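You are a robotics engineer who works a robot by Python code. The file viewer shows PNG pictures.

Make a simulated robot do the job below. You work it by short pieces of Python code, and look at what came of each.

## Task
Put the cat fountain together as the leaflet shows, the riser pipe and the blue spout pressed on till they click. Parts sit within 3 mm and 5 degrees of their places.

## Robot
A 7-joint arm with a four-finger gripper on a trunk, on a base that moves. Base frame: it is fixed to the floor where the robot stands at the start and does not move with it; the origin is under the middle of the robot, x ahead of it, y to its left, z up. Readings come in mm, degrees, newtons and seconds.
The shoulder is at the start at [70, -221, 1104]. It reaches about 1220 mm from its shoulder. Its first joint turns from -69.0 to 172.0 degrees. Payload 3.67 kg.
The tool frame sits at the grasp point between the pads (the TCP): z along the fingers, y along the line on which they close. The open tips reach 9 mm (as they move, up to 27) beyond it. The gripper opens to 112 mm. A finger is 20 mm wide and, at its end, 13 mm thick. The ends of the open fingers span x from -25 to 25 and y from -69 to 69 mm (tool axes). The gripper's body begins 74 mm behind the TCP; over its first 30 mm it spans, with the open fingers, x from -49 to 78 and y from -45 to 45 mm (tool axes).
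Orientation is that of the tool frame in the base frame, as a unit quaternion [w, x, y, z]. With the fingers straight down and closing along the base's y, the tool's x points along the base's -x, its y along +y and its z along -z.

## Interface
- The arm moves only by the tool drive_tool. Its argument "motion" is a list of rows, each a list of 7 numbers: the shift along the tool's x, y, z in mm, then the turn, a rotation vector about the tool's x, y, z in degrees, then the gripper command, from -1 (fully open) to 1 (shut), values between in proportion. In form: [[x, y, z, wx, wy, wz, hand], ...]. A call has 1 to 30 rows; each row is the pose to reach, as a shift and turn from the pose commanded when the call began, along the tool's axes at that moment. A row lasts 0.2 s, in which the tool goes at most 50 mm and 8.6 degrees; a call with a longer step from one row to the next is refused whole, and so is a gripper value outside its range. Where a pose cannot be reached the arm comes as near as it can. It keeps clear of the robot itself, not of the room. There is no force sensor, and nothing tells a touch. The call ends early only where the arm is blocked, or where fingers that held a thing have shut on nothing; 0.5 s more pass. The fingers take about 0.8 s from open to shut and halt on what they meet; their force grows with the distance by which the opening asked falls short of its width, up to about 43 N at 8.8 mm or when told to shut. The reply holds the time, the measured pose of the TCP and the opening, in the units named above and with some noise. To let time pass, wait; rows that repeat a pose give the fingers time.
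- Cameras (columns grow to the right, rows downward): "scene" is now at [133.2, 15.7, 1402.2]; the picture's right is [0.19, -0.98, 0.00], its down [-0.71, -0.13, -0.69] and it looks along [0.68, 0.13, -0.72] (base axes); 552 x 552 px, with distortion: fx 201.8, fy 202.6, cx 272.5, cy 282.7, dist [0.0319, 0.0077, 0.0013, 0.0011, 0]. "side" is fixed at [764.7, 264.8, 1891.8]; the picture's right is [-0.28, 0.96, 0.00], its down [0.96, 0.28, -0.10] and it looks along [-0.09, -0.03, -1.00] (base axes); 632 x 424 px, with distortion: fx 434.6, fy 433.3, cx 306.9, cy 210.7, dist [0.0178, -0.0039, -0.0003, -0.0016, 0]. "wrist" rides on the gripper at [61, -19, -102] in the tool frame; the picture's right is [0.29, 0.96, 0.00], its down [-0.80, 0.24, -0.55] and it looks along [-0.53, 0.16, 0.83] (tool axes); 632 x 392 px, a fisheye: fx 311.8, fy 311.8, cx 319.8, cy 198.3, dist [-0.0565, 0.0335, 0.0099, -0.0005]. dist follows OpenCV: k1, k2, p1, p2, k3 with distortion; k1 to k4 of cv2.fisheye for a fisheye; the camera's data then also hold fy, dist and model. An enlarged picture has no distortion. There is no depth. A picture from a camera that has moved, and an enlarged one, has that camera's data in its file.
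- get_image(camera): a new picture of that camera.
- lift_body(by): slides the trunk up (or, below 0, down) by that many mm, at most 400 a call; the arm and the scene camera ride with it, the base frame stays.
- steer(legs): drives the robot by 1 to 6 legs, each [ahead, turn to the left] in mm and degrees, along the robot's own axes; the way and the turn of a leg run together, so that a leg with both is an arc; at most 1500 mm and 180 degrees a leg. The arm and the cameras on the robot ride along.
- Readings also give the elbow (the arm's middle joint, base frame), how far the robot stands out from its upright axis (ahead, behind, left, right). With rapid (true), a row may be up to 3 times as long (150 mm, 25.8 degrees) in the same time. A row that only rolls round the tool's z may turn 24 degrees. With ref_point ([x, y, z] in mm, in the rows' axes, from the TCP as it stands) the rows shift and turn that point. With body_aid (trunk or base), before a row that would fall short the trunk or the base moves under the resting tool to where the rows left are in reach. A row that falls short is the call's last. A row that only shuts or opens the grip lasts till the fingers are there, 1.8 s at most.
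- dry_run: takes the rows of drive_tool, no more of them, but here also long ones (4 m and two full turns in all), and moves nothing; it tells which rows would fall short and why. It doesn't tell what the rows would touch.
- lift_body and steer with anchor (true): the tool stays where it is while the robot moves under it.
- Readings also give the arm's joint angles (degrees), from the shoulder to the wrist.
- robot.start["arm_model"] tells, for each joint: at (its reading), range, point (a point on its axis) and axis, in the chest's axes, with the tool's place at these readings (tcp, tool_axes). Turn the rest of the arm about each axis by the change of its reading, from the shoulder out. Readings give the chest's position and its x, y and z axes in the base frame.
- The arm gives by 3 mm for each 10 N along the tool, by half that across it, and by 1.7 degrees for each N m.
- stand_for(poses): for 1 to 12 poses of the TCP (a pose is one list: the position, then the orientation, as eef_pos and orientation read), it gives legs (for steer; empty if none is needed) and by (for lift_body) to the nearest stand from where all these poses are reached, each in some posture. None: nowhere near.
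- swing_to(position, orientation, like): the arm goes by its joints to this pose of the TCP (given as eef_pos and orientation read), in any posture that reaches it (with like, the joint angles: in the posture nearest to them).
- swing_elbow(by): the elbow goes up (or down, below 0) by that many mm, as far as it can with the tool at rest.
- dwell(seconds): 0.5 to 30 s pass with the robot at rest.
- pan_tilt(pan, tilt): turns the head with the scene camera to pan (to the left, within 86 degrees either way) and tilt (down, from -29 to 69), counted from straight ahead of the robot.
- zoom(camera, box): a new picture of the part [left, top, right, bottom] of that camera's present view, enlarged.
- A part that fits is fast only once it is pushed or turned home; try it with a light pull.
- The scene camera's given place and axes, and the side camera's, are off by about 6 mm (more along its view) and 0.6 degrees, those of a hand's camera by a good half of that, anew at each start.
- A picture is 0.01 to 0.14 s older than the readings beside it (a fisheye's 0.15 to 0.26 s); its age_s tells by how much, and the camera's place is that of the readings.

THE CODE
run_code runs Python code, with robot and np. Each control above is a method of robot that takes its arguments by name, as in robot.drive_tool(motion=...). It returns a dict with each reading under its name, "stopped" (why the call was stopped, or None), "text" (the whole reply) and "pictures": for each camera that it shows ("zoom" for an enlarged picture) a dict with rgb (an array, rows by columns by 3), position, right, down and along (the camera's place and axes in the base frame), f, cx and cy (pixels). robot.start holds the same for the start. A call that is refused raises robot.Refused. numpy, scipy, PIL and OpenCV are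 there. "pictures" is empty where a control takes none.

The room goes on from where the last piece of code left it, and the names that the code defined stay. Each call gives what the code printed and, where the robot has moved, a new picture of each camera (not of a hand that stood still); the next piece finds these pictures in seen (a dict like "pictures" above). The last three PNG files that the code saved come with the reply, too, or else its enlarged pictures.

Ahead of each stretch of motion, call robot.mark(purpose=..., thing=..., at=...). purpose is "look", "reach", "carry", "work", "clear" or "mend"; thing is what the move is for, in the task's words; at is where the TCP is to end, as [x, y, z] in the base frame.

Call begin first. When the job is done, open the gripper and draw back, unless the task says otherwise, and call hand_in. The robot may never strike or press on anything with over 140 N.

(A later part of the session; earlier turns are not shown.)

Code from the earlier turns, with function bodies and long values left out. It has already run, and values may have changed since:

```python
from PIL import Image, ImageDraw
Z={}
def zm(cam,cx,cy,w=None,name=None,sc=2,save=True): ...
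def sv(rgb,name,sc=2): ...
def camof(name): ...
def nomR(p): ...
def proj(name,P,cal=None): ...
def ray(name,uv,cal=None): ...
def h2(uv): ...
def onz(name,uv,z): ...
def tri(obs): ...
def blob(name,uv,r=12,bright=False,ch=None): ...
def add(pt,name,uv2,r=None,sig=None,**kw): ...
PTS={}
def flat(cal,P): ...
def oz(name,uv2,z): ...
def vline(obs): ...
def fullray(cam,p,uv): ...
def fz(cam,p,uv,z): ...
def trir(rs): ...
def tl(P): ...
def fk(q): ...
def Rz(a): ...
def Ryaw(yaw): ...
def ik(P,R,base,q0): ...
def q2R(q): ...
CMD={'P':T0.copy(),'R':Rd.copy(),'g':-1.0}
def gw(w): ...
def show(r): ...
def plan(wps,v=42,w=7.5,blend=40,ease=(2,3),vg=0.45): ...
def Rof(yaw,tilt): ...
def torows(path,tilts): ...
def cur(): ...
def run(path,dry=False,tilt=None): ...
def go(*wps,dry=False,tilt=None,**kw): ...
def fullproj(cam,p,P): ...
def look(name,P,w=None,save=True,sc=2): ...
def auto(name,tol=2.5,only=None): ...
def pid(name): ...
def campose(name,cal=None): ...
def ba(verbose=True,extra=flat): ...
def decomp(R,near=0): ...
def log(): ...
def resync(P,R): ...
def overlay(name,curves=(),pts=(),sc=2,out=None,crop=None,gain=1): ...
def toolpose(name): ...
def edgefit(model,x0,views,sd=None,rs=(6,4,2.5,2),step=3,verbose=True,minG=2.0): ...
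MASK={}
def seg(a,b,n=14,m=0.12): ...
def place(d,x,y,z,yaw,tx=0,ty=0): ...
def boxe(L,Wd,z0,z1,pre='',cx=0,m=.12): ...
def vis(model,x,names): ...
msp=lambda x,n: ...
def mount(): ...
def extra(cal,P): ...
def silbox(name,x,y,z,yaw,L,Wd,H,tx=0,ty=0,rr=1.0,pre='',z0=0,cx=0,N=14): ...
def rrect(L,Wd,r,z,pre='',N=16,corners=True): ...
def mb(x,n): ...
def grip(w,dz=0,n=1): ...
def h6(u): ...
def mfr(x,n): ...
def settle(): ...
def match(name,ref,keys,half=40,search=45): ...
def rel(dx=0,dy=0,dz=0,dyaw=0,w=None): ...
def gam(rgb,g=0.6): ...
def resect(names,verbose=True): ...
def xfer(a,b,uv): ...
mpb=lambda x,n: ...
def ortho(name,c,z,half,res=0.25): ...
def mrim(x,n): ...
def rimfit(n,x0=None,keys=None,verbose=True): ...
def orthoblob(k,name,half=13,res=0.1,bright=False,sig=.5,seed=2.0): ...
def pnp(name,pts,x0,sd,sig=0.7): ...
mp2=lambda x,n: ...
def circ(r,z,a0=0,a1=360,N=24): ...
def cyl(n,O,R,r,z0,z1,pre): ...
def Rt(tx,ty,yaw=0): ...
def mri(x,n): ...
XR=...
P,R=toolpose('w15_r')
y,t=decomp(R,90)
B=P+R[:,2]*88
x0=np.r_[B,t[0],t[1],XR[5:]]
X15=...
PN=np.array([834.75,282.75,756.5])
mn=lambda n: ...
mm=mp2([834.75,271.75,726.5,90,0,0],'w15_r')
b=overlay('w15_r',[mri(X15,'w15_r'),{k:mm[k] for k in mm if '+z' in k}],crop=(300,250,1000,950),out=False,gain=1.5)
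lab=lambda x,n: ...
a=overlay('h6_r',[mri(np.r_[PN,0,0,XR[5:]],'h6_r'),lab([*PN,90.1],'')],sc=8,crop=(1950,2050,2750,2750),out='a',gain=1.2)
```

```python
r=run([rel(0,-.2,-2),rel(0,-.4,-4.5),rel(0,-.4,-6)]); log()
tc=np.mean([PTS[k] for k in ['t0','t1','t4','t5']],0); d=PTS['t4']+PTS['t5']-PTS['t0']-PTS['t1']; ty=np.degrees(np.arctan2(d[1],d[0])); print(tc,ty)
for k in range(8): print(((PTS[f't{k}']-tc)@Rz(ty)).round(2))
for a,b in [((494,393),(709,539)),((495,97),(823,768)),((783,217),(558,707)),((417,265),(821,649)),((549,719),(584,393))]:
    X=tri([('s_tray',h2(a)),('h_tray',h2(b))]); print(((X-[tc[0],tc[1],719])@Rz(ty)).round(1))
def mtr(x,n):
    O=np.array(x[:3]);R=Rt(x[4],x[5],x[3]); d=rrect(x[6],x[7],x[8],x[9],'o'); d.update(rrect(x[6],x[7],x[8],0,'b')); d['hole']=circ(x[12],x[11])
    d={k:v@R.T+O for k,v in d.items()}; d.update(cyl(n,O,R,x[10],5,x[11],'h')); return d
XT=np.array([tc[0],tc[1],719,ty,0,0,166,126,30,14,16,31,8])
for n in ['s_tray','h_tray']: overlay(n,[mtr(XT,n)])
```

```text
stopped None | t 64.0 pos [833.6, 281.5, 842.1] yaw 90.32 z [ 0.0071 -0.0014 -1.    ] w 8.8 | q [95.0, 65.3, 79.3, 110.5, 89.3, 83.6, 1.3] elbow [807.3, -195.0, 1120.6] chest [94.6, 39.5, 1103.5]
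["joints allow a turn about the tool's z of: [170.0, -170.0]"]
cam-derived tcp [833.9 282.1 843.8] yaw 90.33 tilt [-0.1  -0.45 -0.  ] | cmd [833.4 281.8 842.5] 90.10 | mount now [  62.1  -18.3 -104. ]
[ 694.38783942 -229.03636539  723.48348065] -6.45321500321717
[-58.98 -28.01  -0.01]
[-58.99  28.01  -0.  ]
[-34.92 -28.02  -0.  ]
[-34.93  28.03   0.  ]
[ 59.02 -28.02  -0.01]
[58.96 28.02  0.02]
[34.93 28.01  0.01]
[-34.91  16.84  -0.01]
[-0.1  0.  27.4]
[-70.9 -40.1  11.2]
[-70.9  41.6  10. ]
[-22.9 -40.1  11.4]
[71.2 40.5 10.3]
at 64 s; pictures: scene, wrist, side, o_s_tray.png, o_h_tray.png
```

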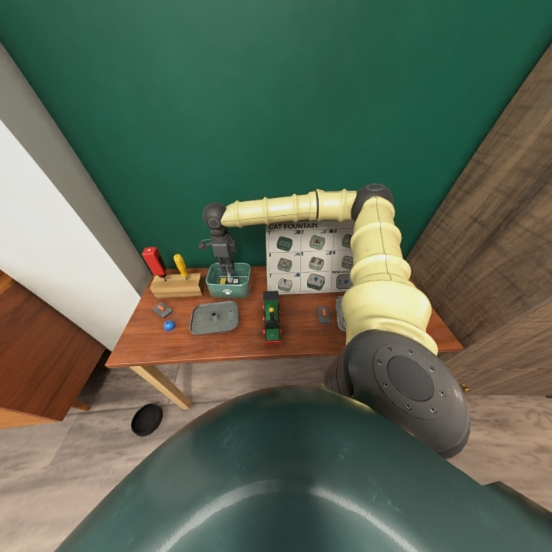

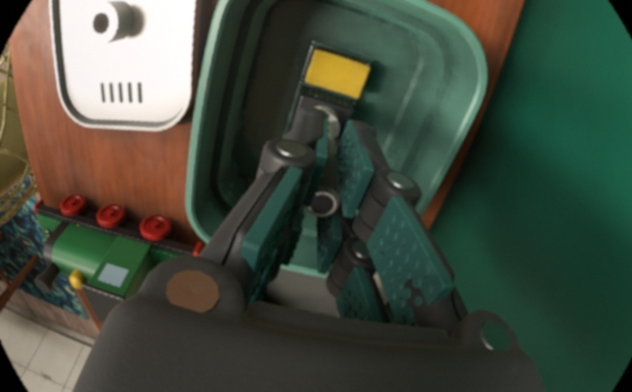

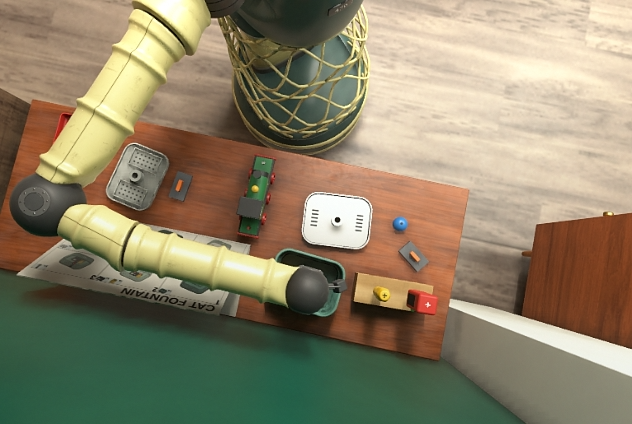

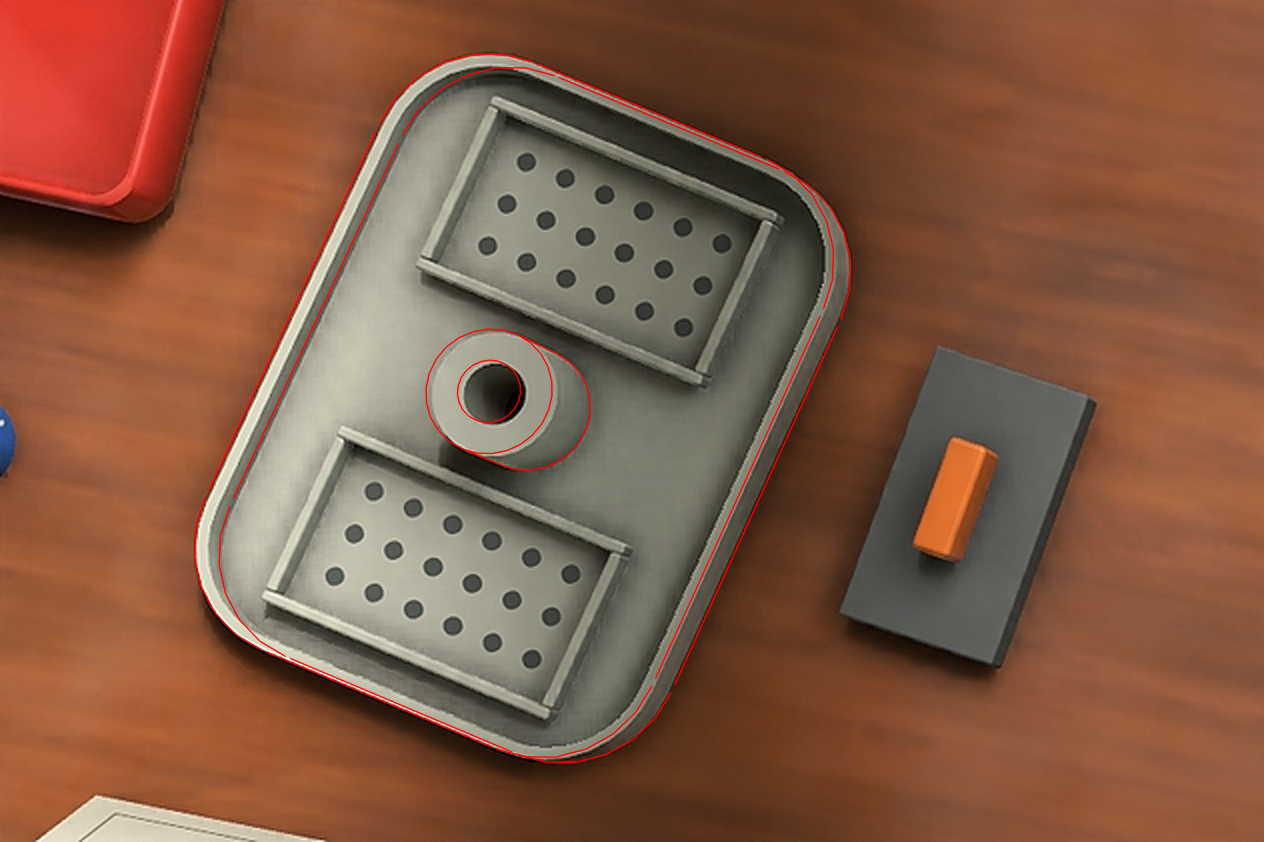

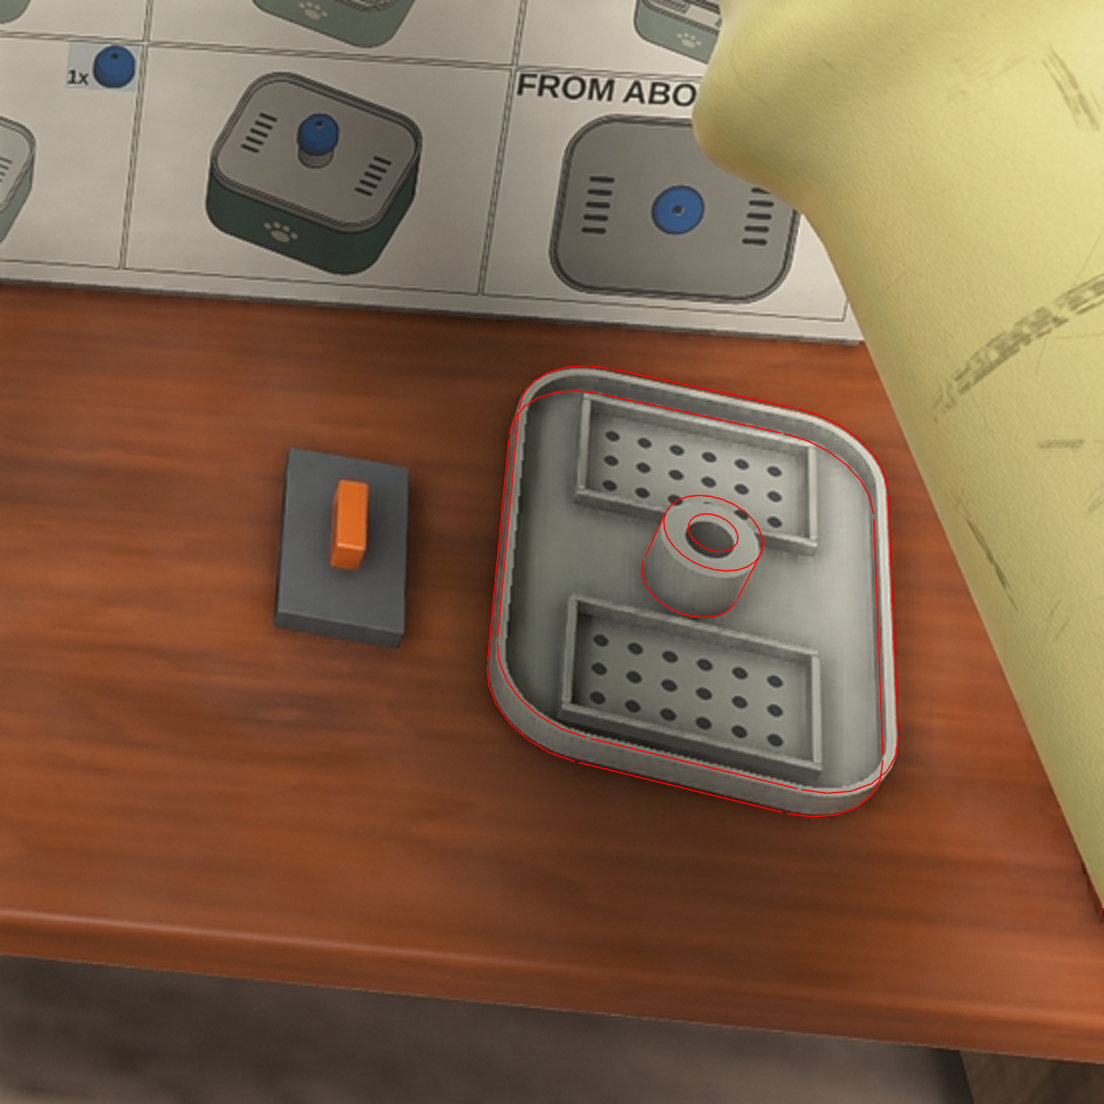

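```python
XT=edgefit(mtr,[tc[0],tc[1],719,ty,0,0,165,125,30,13,16,27.4,7.8],{'s_tray':['o-y','o+x','oc2','oc3','b+y','bc1','hole','htf'],'h_tray':['o+x','o-y','oc0','oc3','b-x','b+y','bc1','hole']},sd=[0,0,0,0,0,0,3,3,3,2,2,2,2],rs=(3,2,2))
robot.mark(purpose='clear',thing='riser pipe',at=[834,282,895])
r=grip(30)
robot.mark(purpose='reach',thing='filter tray',at=[694.4,-229,759])
g=gw(48)
r=go((833,281,905,90.1,gw(40)),(770,60,890,50,g),(694,-229,860,-6.5,g),(694,-229,795,-6.5,g),blend=[22,60,35],v=44,w=8,tilt=[0,-.1,0]); settle()
look('w18_t',[694.4,-229,735],260); zm('side',306,283,None,'s_b18'); look('h7_r',[834.8,282.7,790]); auto('h7_r')
```

```text
fit [ 694.39 -229.04  719.     -6.45    0.      0.    165.61  125.34   29.26   12.86   15.93   27.26    7.79]
   s_tray {'o-y': (16, -0.0), 'o+x': (16, -0.4), 'oc2': (7, 0.0), 'oc3': (7, -0.3), 'b+y': (16, 0.6), 'bc1': (7, 0.1), 'hole': (24, -0.1), 'htf': (14, 0.0)}
   h_tray {'o+x': (16, 0.3), 'o-y': (16, -0.4), 'oc0': (7, -0.3), 'oc3': (7, 0.1), 'b-x': (16, 1.2), 'b+y': (16, -0.1), 'bc1': (7, 0.9), 'hole': (24, 0.1)}
stopped None | t 64.8 pos [834.5, 282.1, 841.7] yaw 90.32 z [ 0.0071 -0.0014 -1.    ] w 30.4 | q [95.0, 65.3, 79.3, 110.4, 89.4, 83.6, 1.3] elbow [807.3, -195.0, 1120.6] chest [94.6, 39.5, 1103.5]
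["joints allow a turn about the tool's z of: [170.0, -170.0]"]
stopped None | t 68.9 pos [693.0, -229.3, 795.6] yaw -6.42 z [ 0.004  -0.0002 -1.    ] w 46.5 | q [97.7, 134.3, 74.4, 137.5, 78.7, 87.1, 57.3] elbow [358.2, -575.0, 1046.3] chest [93.7, 40.0, 1103.4]
["joints allow a turn about the tool's z of: [120.0, -230.0]"]
stopped None | t 69.4 pos [693.7, -228.9, 795.8] yaw -6.42 z [ 0.004  -0.0002 -1.    ] w 46.5 | q [97.7, 134.3, 74.4, 137.5, 78.7, 87.1, 57.4] elbow [361.9, -575.9, 1051.3] chest [93.8, 40.2, 1103.4]
cam-derived tcp [ 694.  -228.3  797.3] yaw -6.51 tilt [ 0.   -0.27  0.  ] | cmd [ 694. -229.  795.] -6.50 | mount now [  61.7  -19.  -104. ]
h7_r {'lidR1': 0.04, 'lidR2': 0.08, 'lidL3': 0.05, 'lidR3': 0.05, 'lidL4': 0.07, 'lidR4': 0.07}
at 69 s; pictures: scene, wrist, side, w18_t.png, s_b18.png, h7_r.png
```

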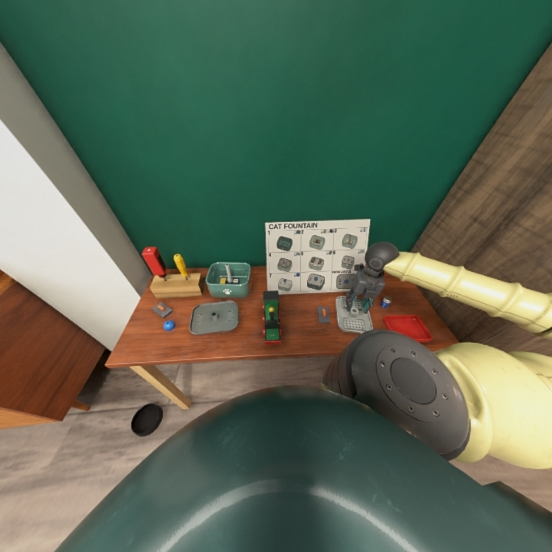

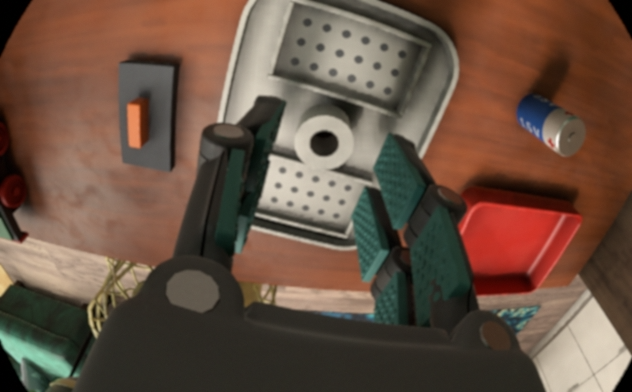

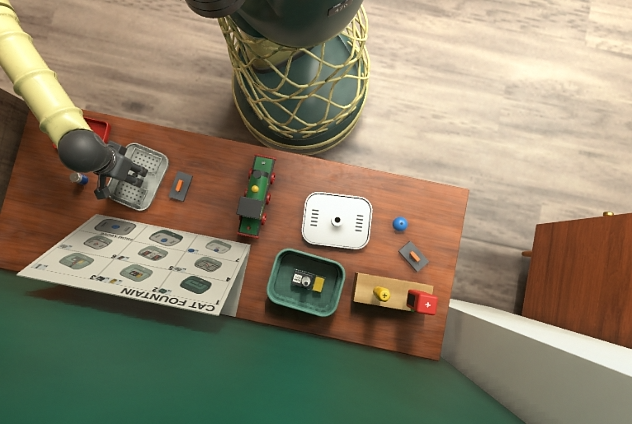

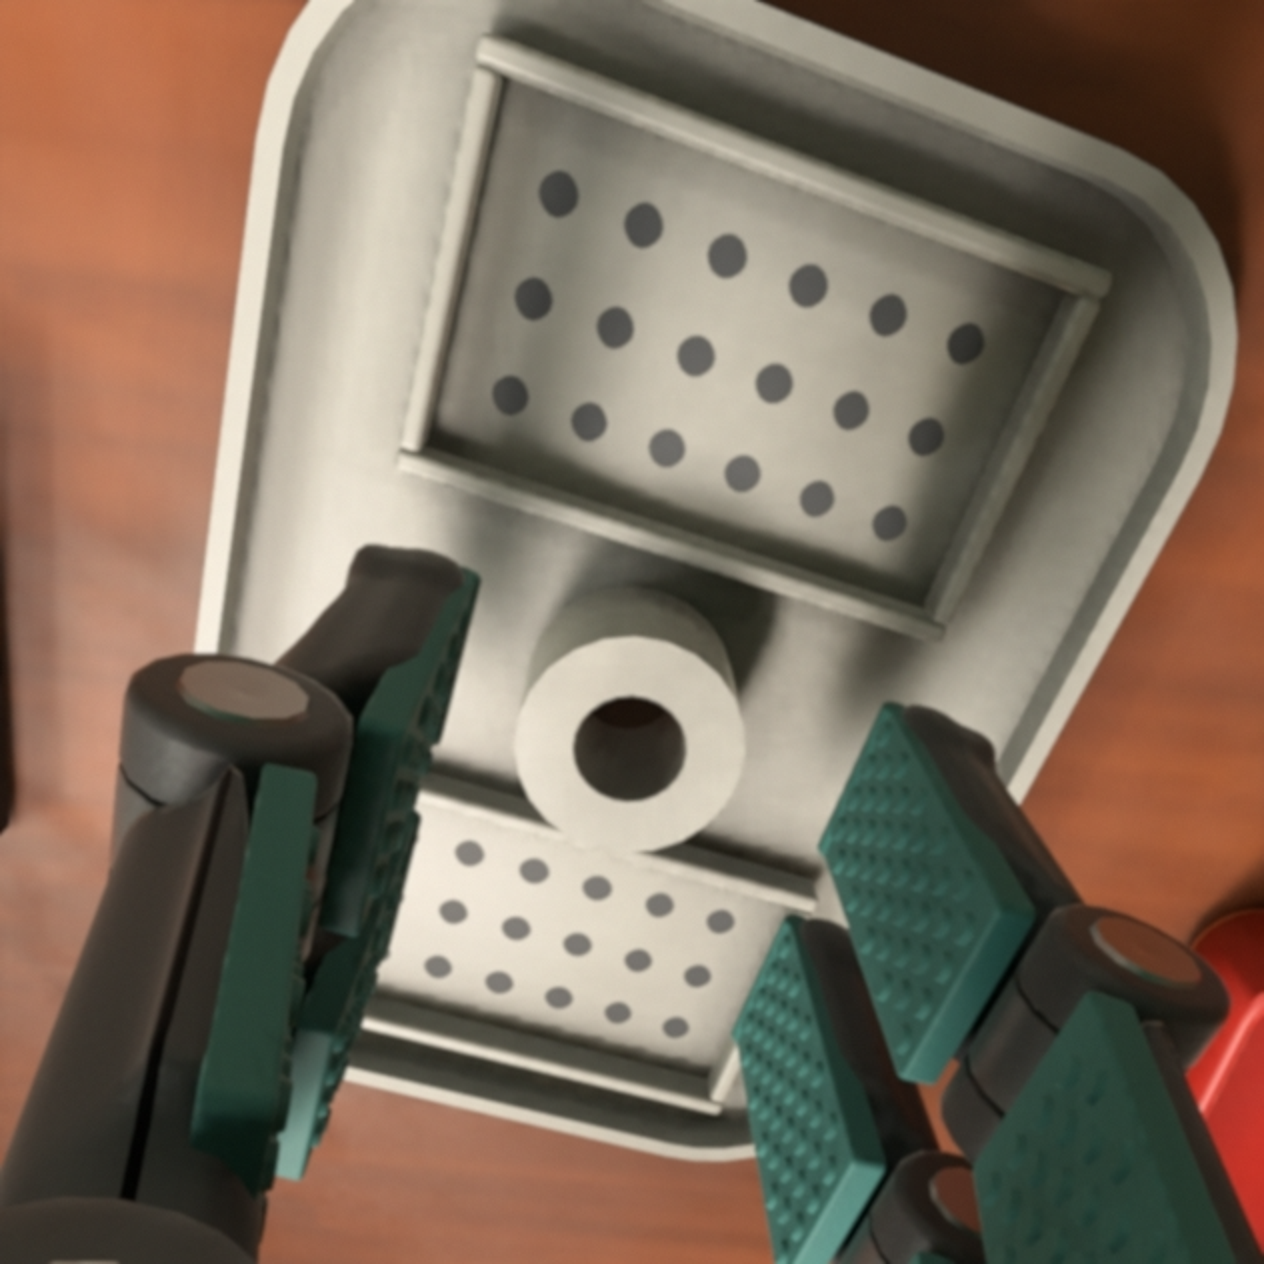

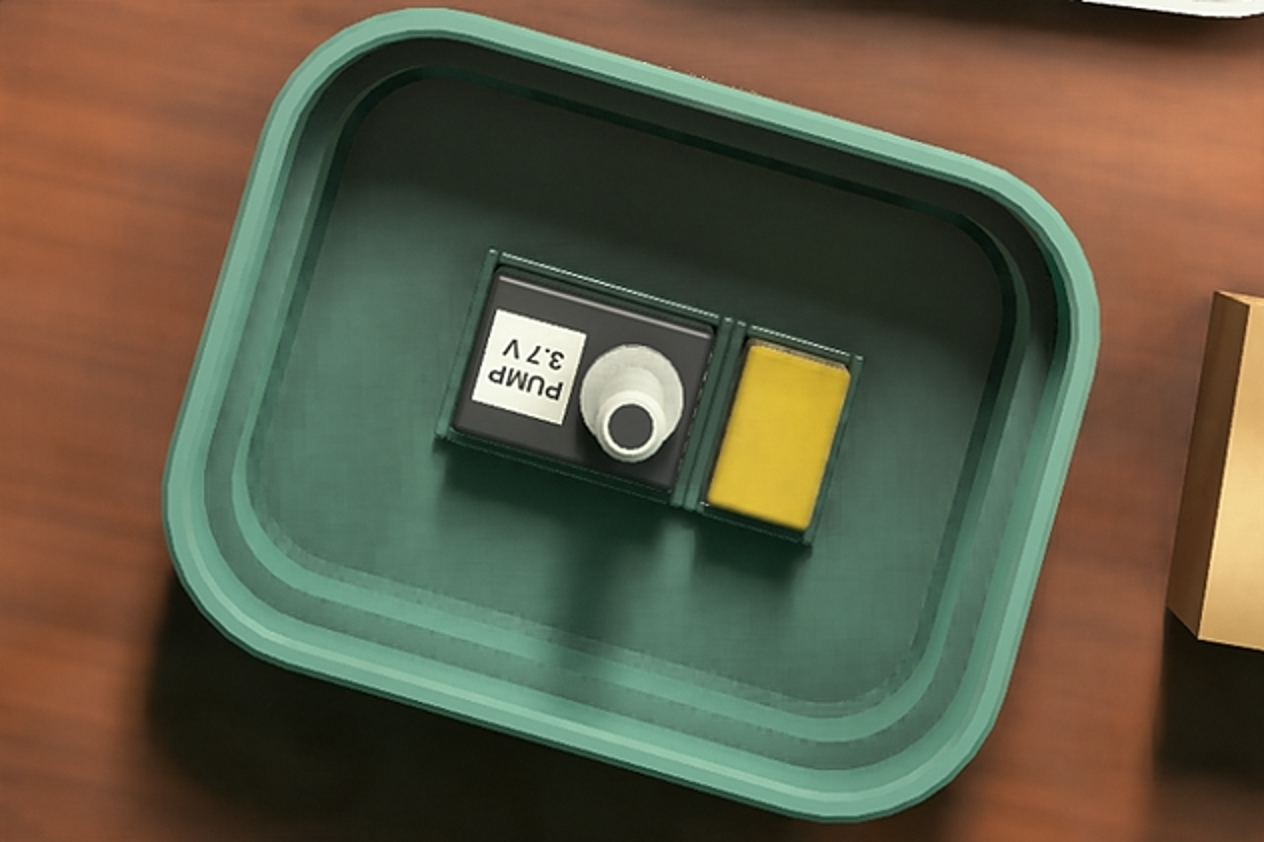

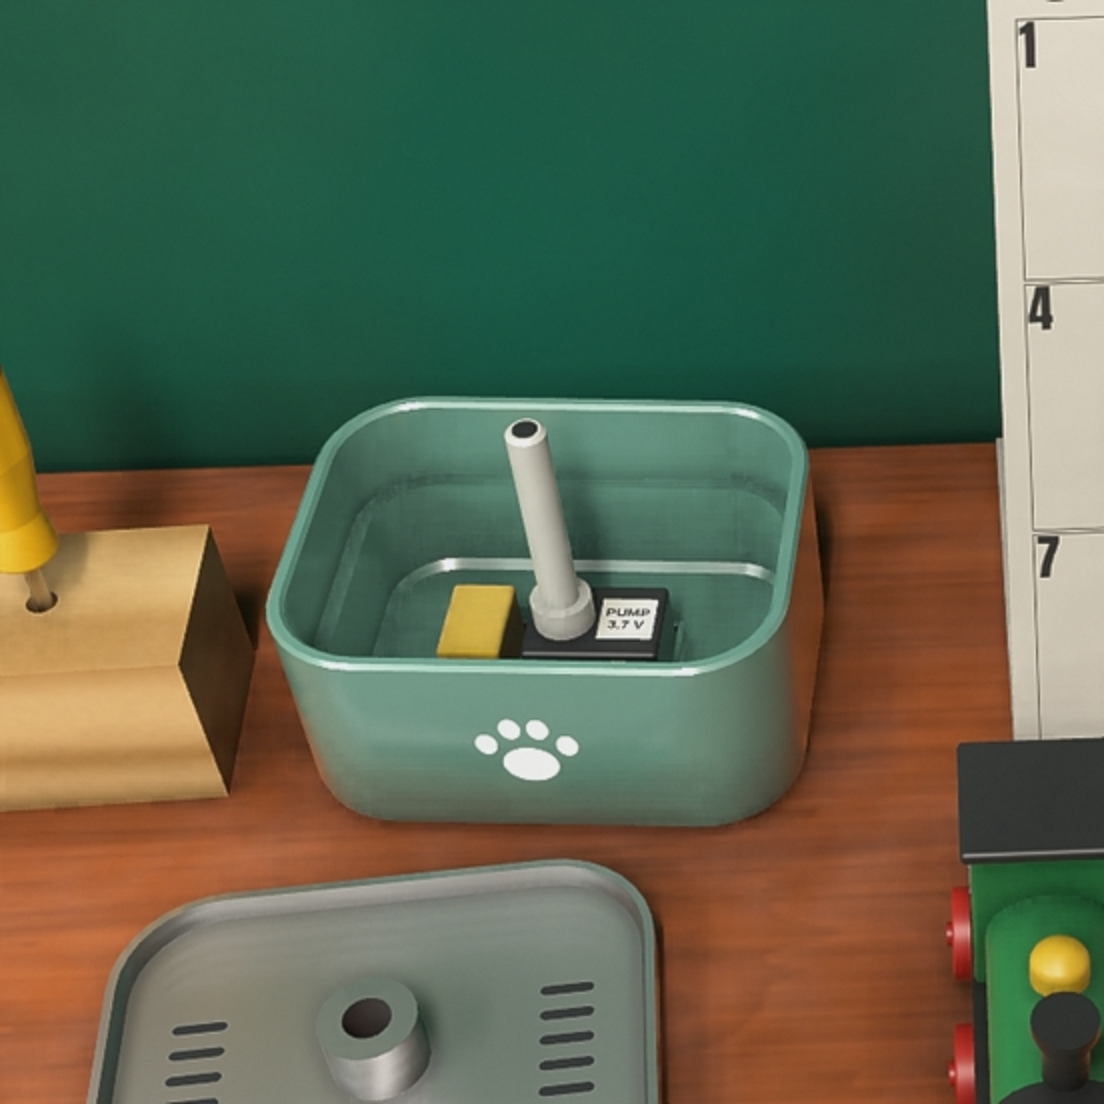

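```python
auto('w18_t',3,only=['t']); look('w18_f',[690,-108,730],130)
add('rtop','s_b18',(630,426),16); add('rtop','h7_r',(524,429),9)
add('thole','s_tray',(494,393),sig=.6);add('thole','h_tray',(709,539),sig=.6);add('thole','w18_t',(629.5,748),sig=.8)
ba(False,extra); print('rtop',PTS['rtop'],'thole',PTS['thole']); P,R=toolpose('w18_t'); print(P,decomp(R))
XB=rimfit('s_b18',[834.4,282.5,802.5,90.13,180,140,36.5])
for z,L in [(800,166),(768,152)]: 
    x=edgefit(mrim,[834.4,282.5,z,90.13,L,L-40,36.5-(180-L)/2],{'s_b18':None},rs=(3,2,2),sd=[1,1,0,1,9,9,9],verbose=False); print(x.round(2))
print('ledge',[(z,oz('h7_r',(620,487),z).round(1),oz('w2_b',(420,905),z).round(1)) for z in (765,770,775)])
```

```text
w18_t {'t0': 0.45, 't2': 0.42, 't5': 0.35, 't6': 0.36, 't7': 0.36}
cost 31.8
side [-0.5  -1.51  6.51 -0.13  0.02  0.05] sd [1.13 1.54 1.73 0.08 0.05 0.08]
scene [-2.16  1.14  2.64 -0.2   0.18  0.02] sd [1.08 1.27 1.32 0.07 0.08 0.07]
wrist [-1.09 -1.83 -2.04  0.13  0.08 -0.73] sd [0.4  0.43 1.19 0.06 0.07 0.08]
h [-0.01  0.08  0.03  0.   -0.    0.  ]
h1 [ 0.    0.02 -0.05 -0.    0.    0.  ]
h2 [ 0.05 -0.03 -0.04 -0.   -0.   -0.01]
h3 [-0.01 -0.01 -0.02 -0.    0.   -0.  ]
h4 [-0.02 -0.01  0.02  0.    0.    0.  ]
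h5 [ 0.    0.02 -0.    0.    0.    0.  ]
h6 [-0.01 -0.02  0.03 -0.   -0.   -0.  ]
h7 [-0.02 -0.02  0.01 -0.    0.    0.  ]
w0 [-0.17 -0.65  0.51 -0.09  0.06  0.03]
w1 [ 0.15  0.54 -0.05  0.05 -0.02  0.08]
w10 [-0.16 -0.21  0.18 -0.02  0.04  0.1 ]
w11 [ 0.88  0.69 -0.72  0.04 -0.04  0.02]
w13 [-0.29  0.28  0.33 -0.05  0.01 -0.04]
w15 [-0.13  0.6   1.1   0.05 -0.02 -0.13]
w16 [ 0.03  0.06 -0.8   0.02 -0.03 -0.01]
w17 [-0.28 -0.13  0.35  0.01  0.01  0.02]
w18 [-0.2   0.19 -0.45  0.   -0.01  0.01]
w2 [-1.   -0.04 -0.52 -0.04  0.   -0.09]
w3 [ 0.31 -0.43  1.51  0.06 -0.02  0.04]
w6 [-0.06 -0.1   5.59 -0.04  0.04 -0.01]
w7 [-0.25 -0.61 -0.3  -0.03  0.02  0.01]
w8 [ 0.54 -0.37  0.31 -0.05  0.03 -0.  ]
rtop [834.01272557 282.12971761 849.34943186] thole [ 694.54910798 -229.25236698  746.09061132]
[ 693.85473498 -228.13347548  796.84178467] (np.float64(-6.499970184579809), array([ 0.00243516, -0.27978496,  0.        ]))
fit [834.32 282.26 802.5   90.14 180.1  140.08  36.5 ]
   s_b18 {'o+x': (16, -0.0), 'o+y': (16, -0.0), 'o-x': (16, -0.0), 'o-y': (16, -0.0), 'oc0': (7, 0.0), 'oc1': (6, 0.1), 'oc2': (7, 0.1), 'oc3': (7, 0.1)}
[834.51 283.24 800.    90.13 166.34 128.12  30.16]
[834.21 282.57 768.    90.1  152.65 110.88  25.31]
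ledge [(765, array([896.8, 270.4, 765. ]), array([844.1, 197.7, 765. ])), (770, array([891.4, 268.9, 770. ]), array([841.4, 202.1, 770. ])), (775, array([886. , 267.4, 775. ]), array([838.7, 206.4, 775. ]))]
at 69 s; pictures: w18_f.png
```

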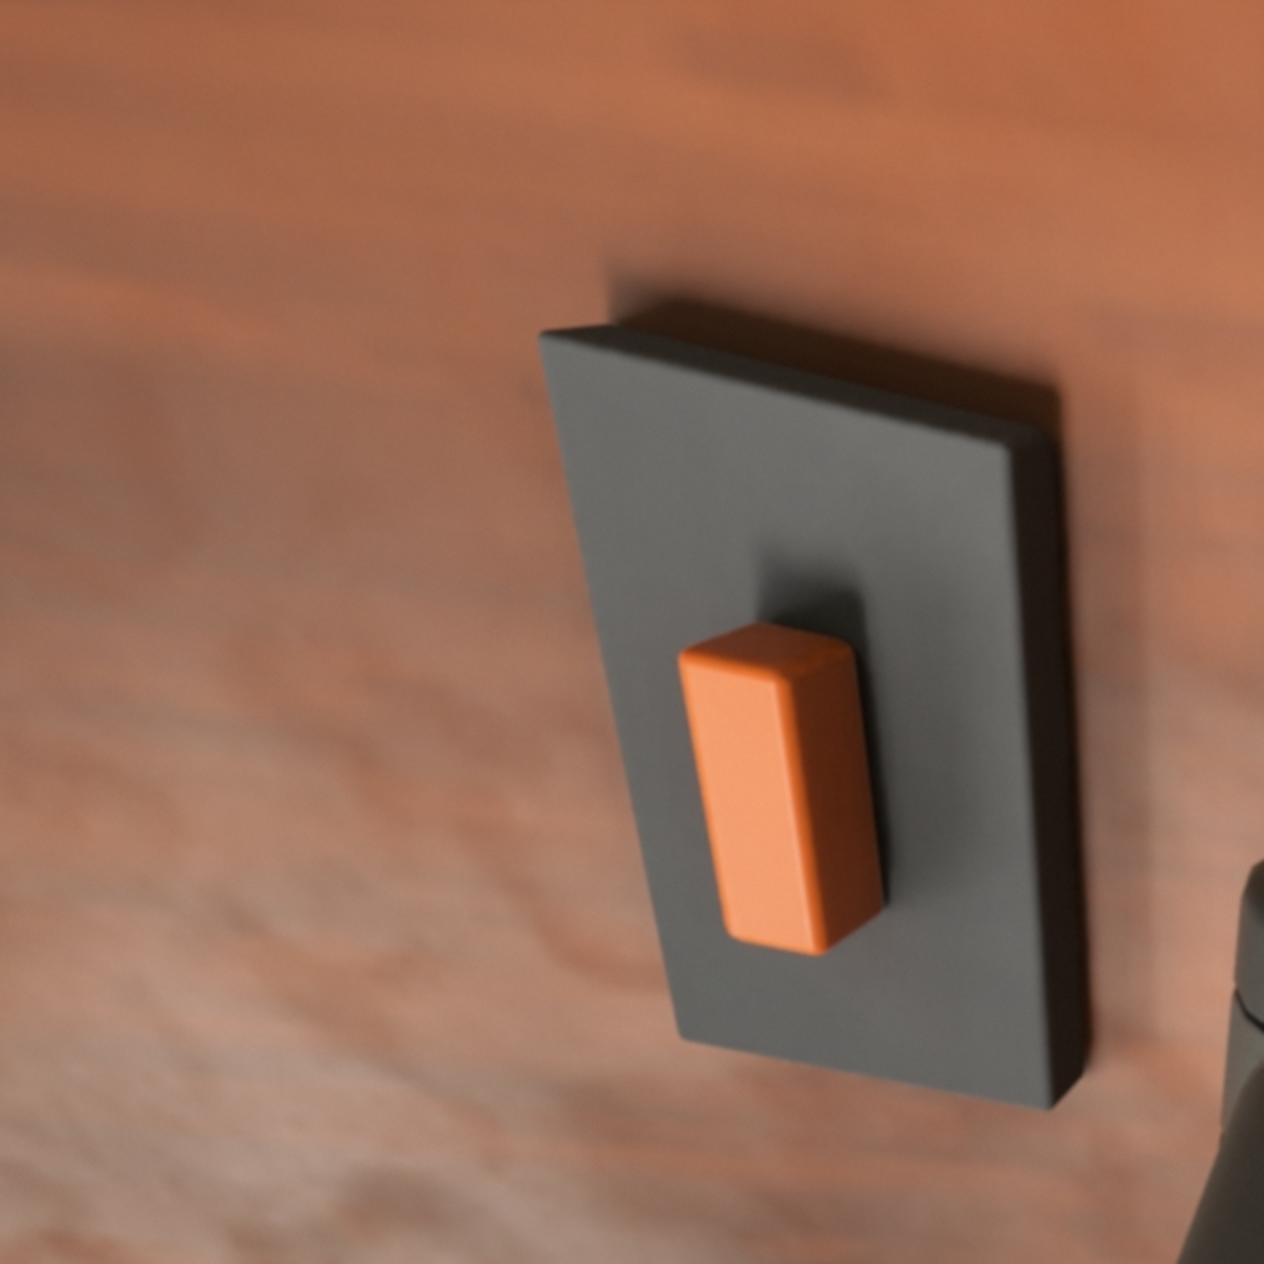

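```python
r=run([rel(.3,-.6,-7),rel(.55,-1,-19),rel(.55,-1,-30),rel(.55,-1,-35.5),rel(.55,-1,-37)]); log()
r=grip(20); log()
look('w19_t',[694.4,-229,735],260)
```

```text
stopped None | t 70.6 pos [695.2, -229.6, 757.9] yaw -6.42 z [ 0.004  -0.0002 -1.    ] w 46.5 | q [97.8, 133.8, 68.8, 136.2, 74.8, 83.2, 57.4] elbow [365.2, -576.5, 1045.0] chest [93.7, 40.2, 1103.4]
["joints allow a turn about the tool's z of: [120.0, -230.0]"]
cam-derived tcp [ 695.4 -228.9  758.3] yaw -6.48 tilt [ 0.03 -0.25  0.  ] | cmd [ 694.6 -230.   758. ] -6.50 | mount now [  61.6  -19.1 -102.9]
stopped None | t 71.3 pos [695.2, -228.8, 758.8] yaw -6.54 z [ 0. -0. -1.] w 28.2 | q [97.9, 133.7, 69.0, 136.1, 75.1, 83.4, 57.4] elbow [364.0, -574.3, 1044.0] chest [93.8, 40.2, 1103.4]
["joints allow a turn about the tool's z of: [120.0, -230.0]"]
cam-derived tcp [ 694.7 -229.4  758.4] yaw -6.57 tilt [-0.05 -0.05 -0.  ] | cmd [ 694.6 -230.   758. ] -6.50 | mount now [  61.   -17.9 -102. ]
at 71 s; pictures: scene, wrist, side, w19_t.png
```

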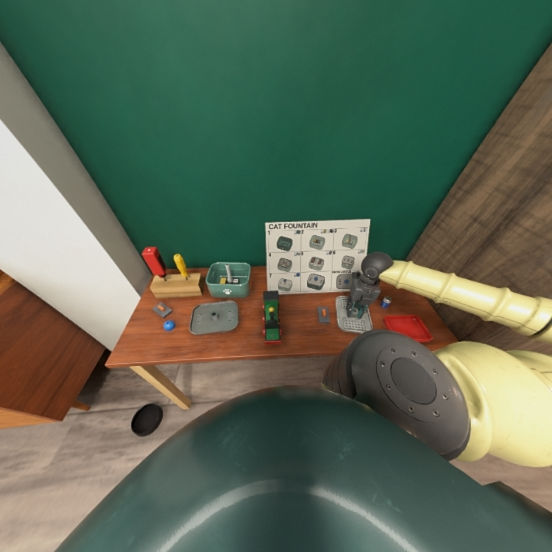

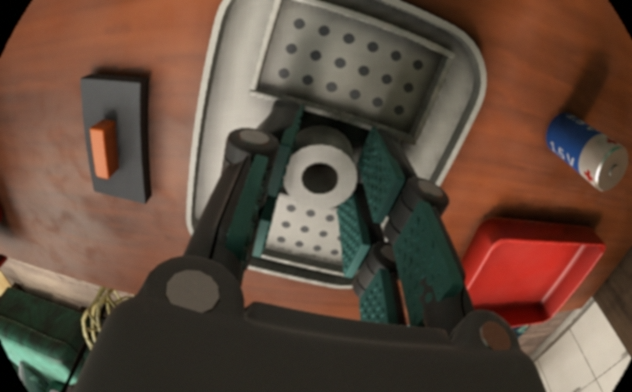

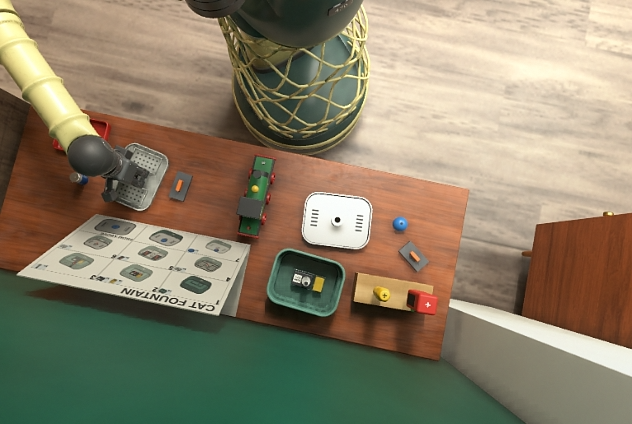

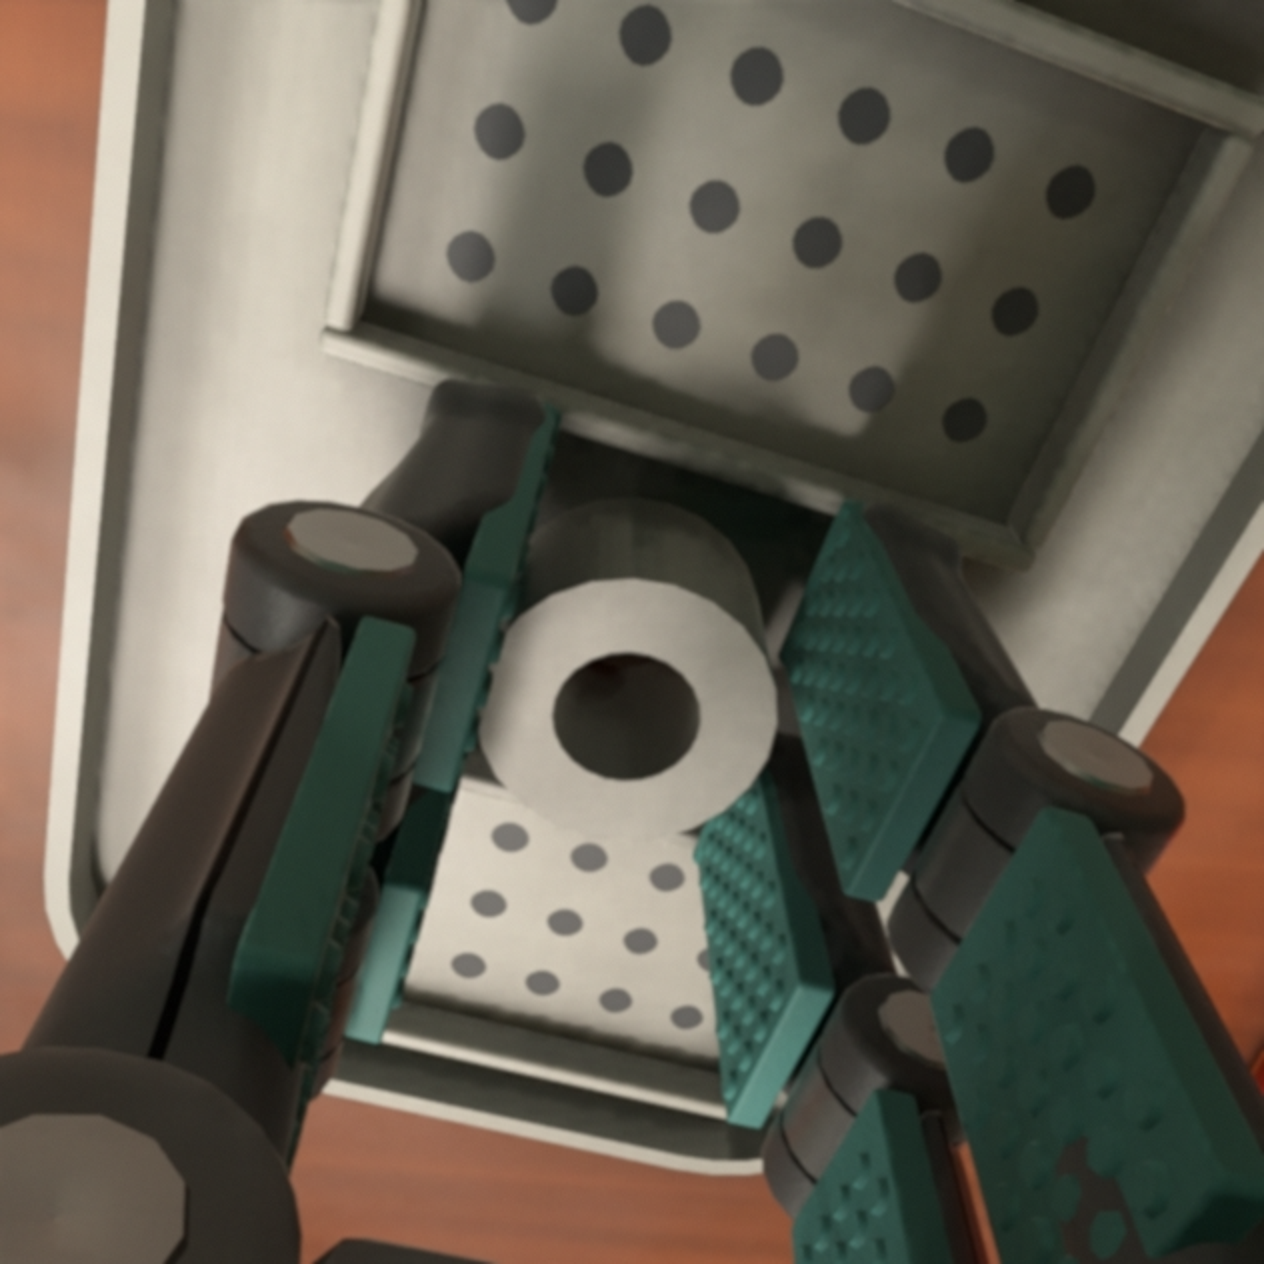

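```python
robot.mark(purpose='carry',thing='filter tray',at=[834.2,282.2,811])
g=CMD['g']
r=go((696,-222,912,-4,g),(752,130,918,68,g),(833.2,281.8,918,90.0,g),(833.2,281.8,895,90.0,g),blend=[60,60,15],v=40,w=7.5,ease=(3,3)); settle()
look('w20_t',[834,282,872],260); look('h8_t',[834,282,835]); zm('side',306,283,None,'s_b20'); look('w20_l',[665,310,735],130,False)
print([orthoblob(k,'w20_l') for k in ['lidhole']+[f'lidR{i}' for i in range(5)]]); auto('h8_t',only=['lid','y'])
```

```text
stopped None | t 75.9 pos [833.6, 283.0, 894.7] yaw 90.00 z [ 0.0071  0.0014 -1.    ] w 28.2 | q [94.1, 65.8, 85.9, 110.6, 91.0, 89.1, 1.4] elbow [804.5, -197.7, 1125.0] chest [94.7, 40.3, 1108.9]
["joints allow a turn about the tool's z of: [170.0, -170.0]"]
stopped None | t 76.4 pos [833.8, 282.8, 894.3] yaw 89.92 z [ 0.0057 -0.     -1.    ] w 28.2 | q [94.1, 65.8, 85.9, 110.6, 91.1, 89.1, 1.4] elbow [804.5, -197.7, 1125.0] chest [94.8, 40.5, 1108.9]
cam-derived tcp [834.2 282.  893.7] yaw 89.90 tilt [-0.   -0.23 -0.  ] | cmd [833.2 281.8 895. ] 90.00 | mount now [  60.7  -17.9 -101.8]
[array([ 0.4, -0.4]), array([ 0.2, -0.4]), array([ 0.3, -0.4]), array([ 0.2, -0.4]), array([ 0.3, -0.4]), array([ 0.3, -0.4])]
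h8_t {}
at 76 s; pictures: scene, wrist, side, w20_t.png, h8_t.png, s_b20.png
```

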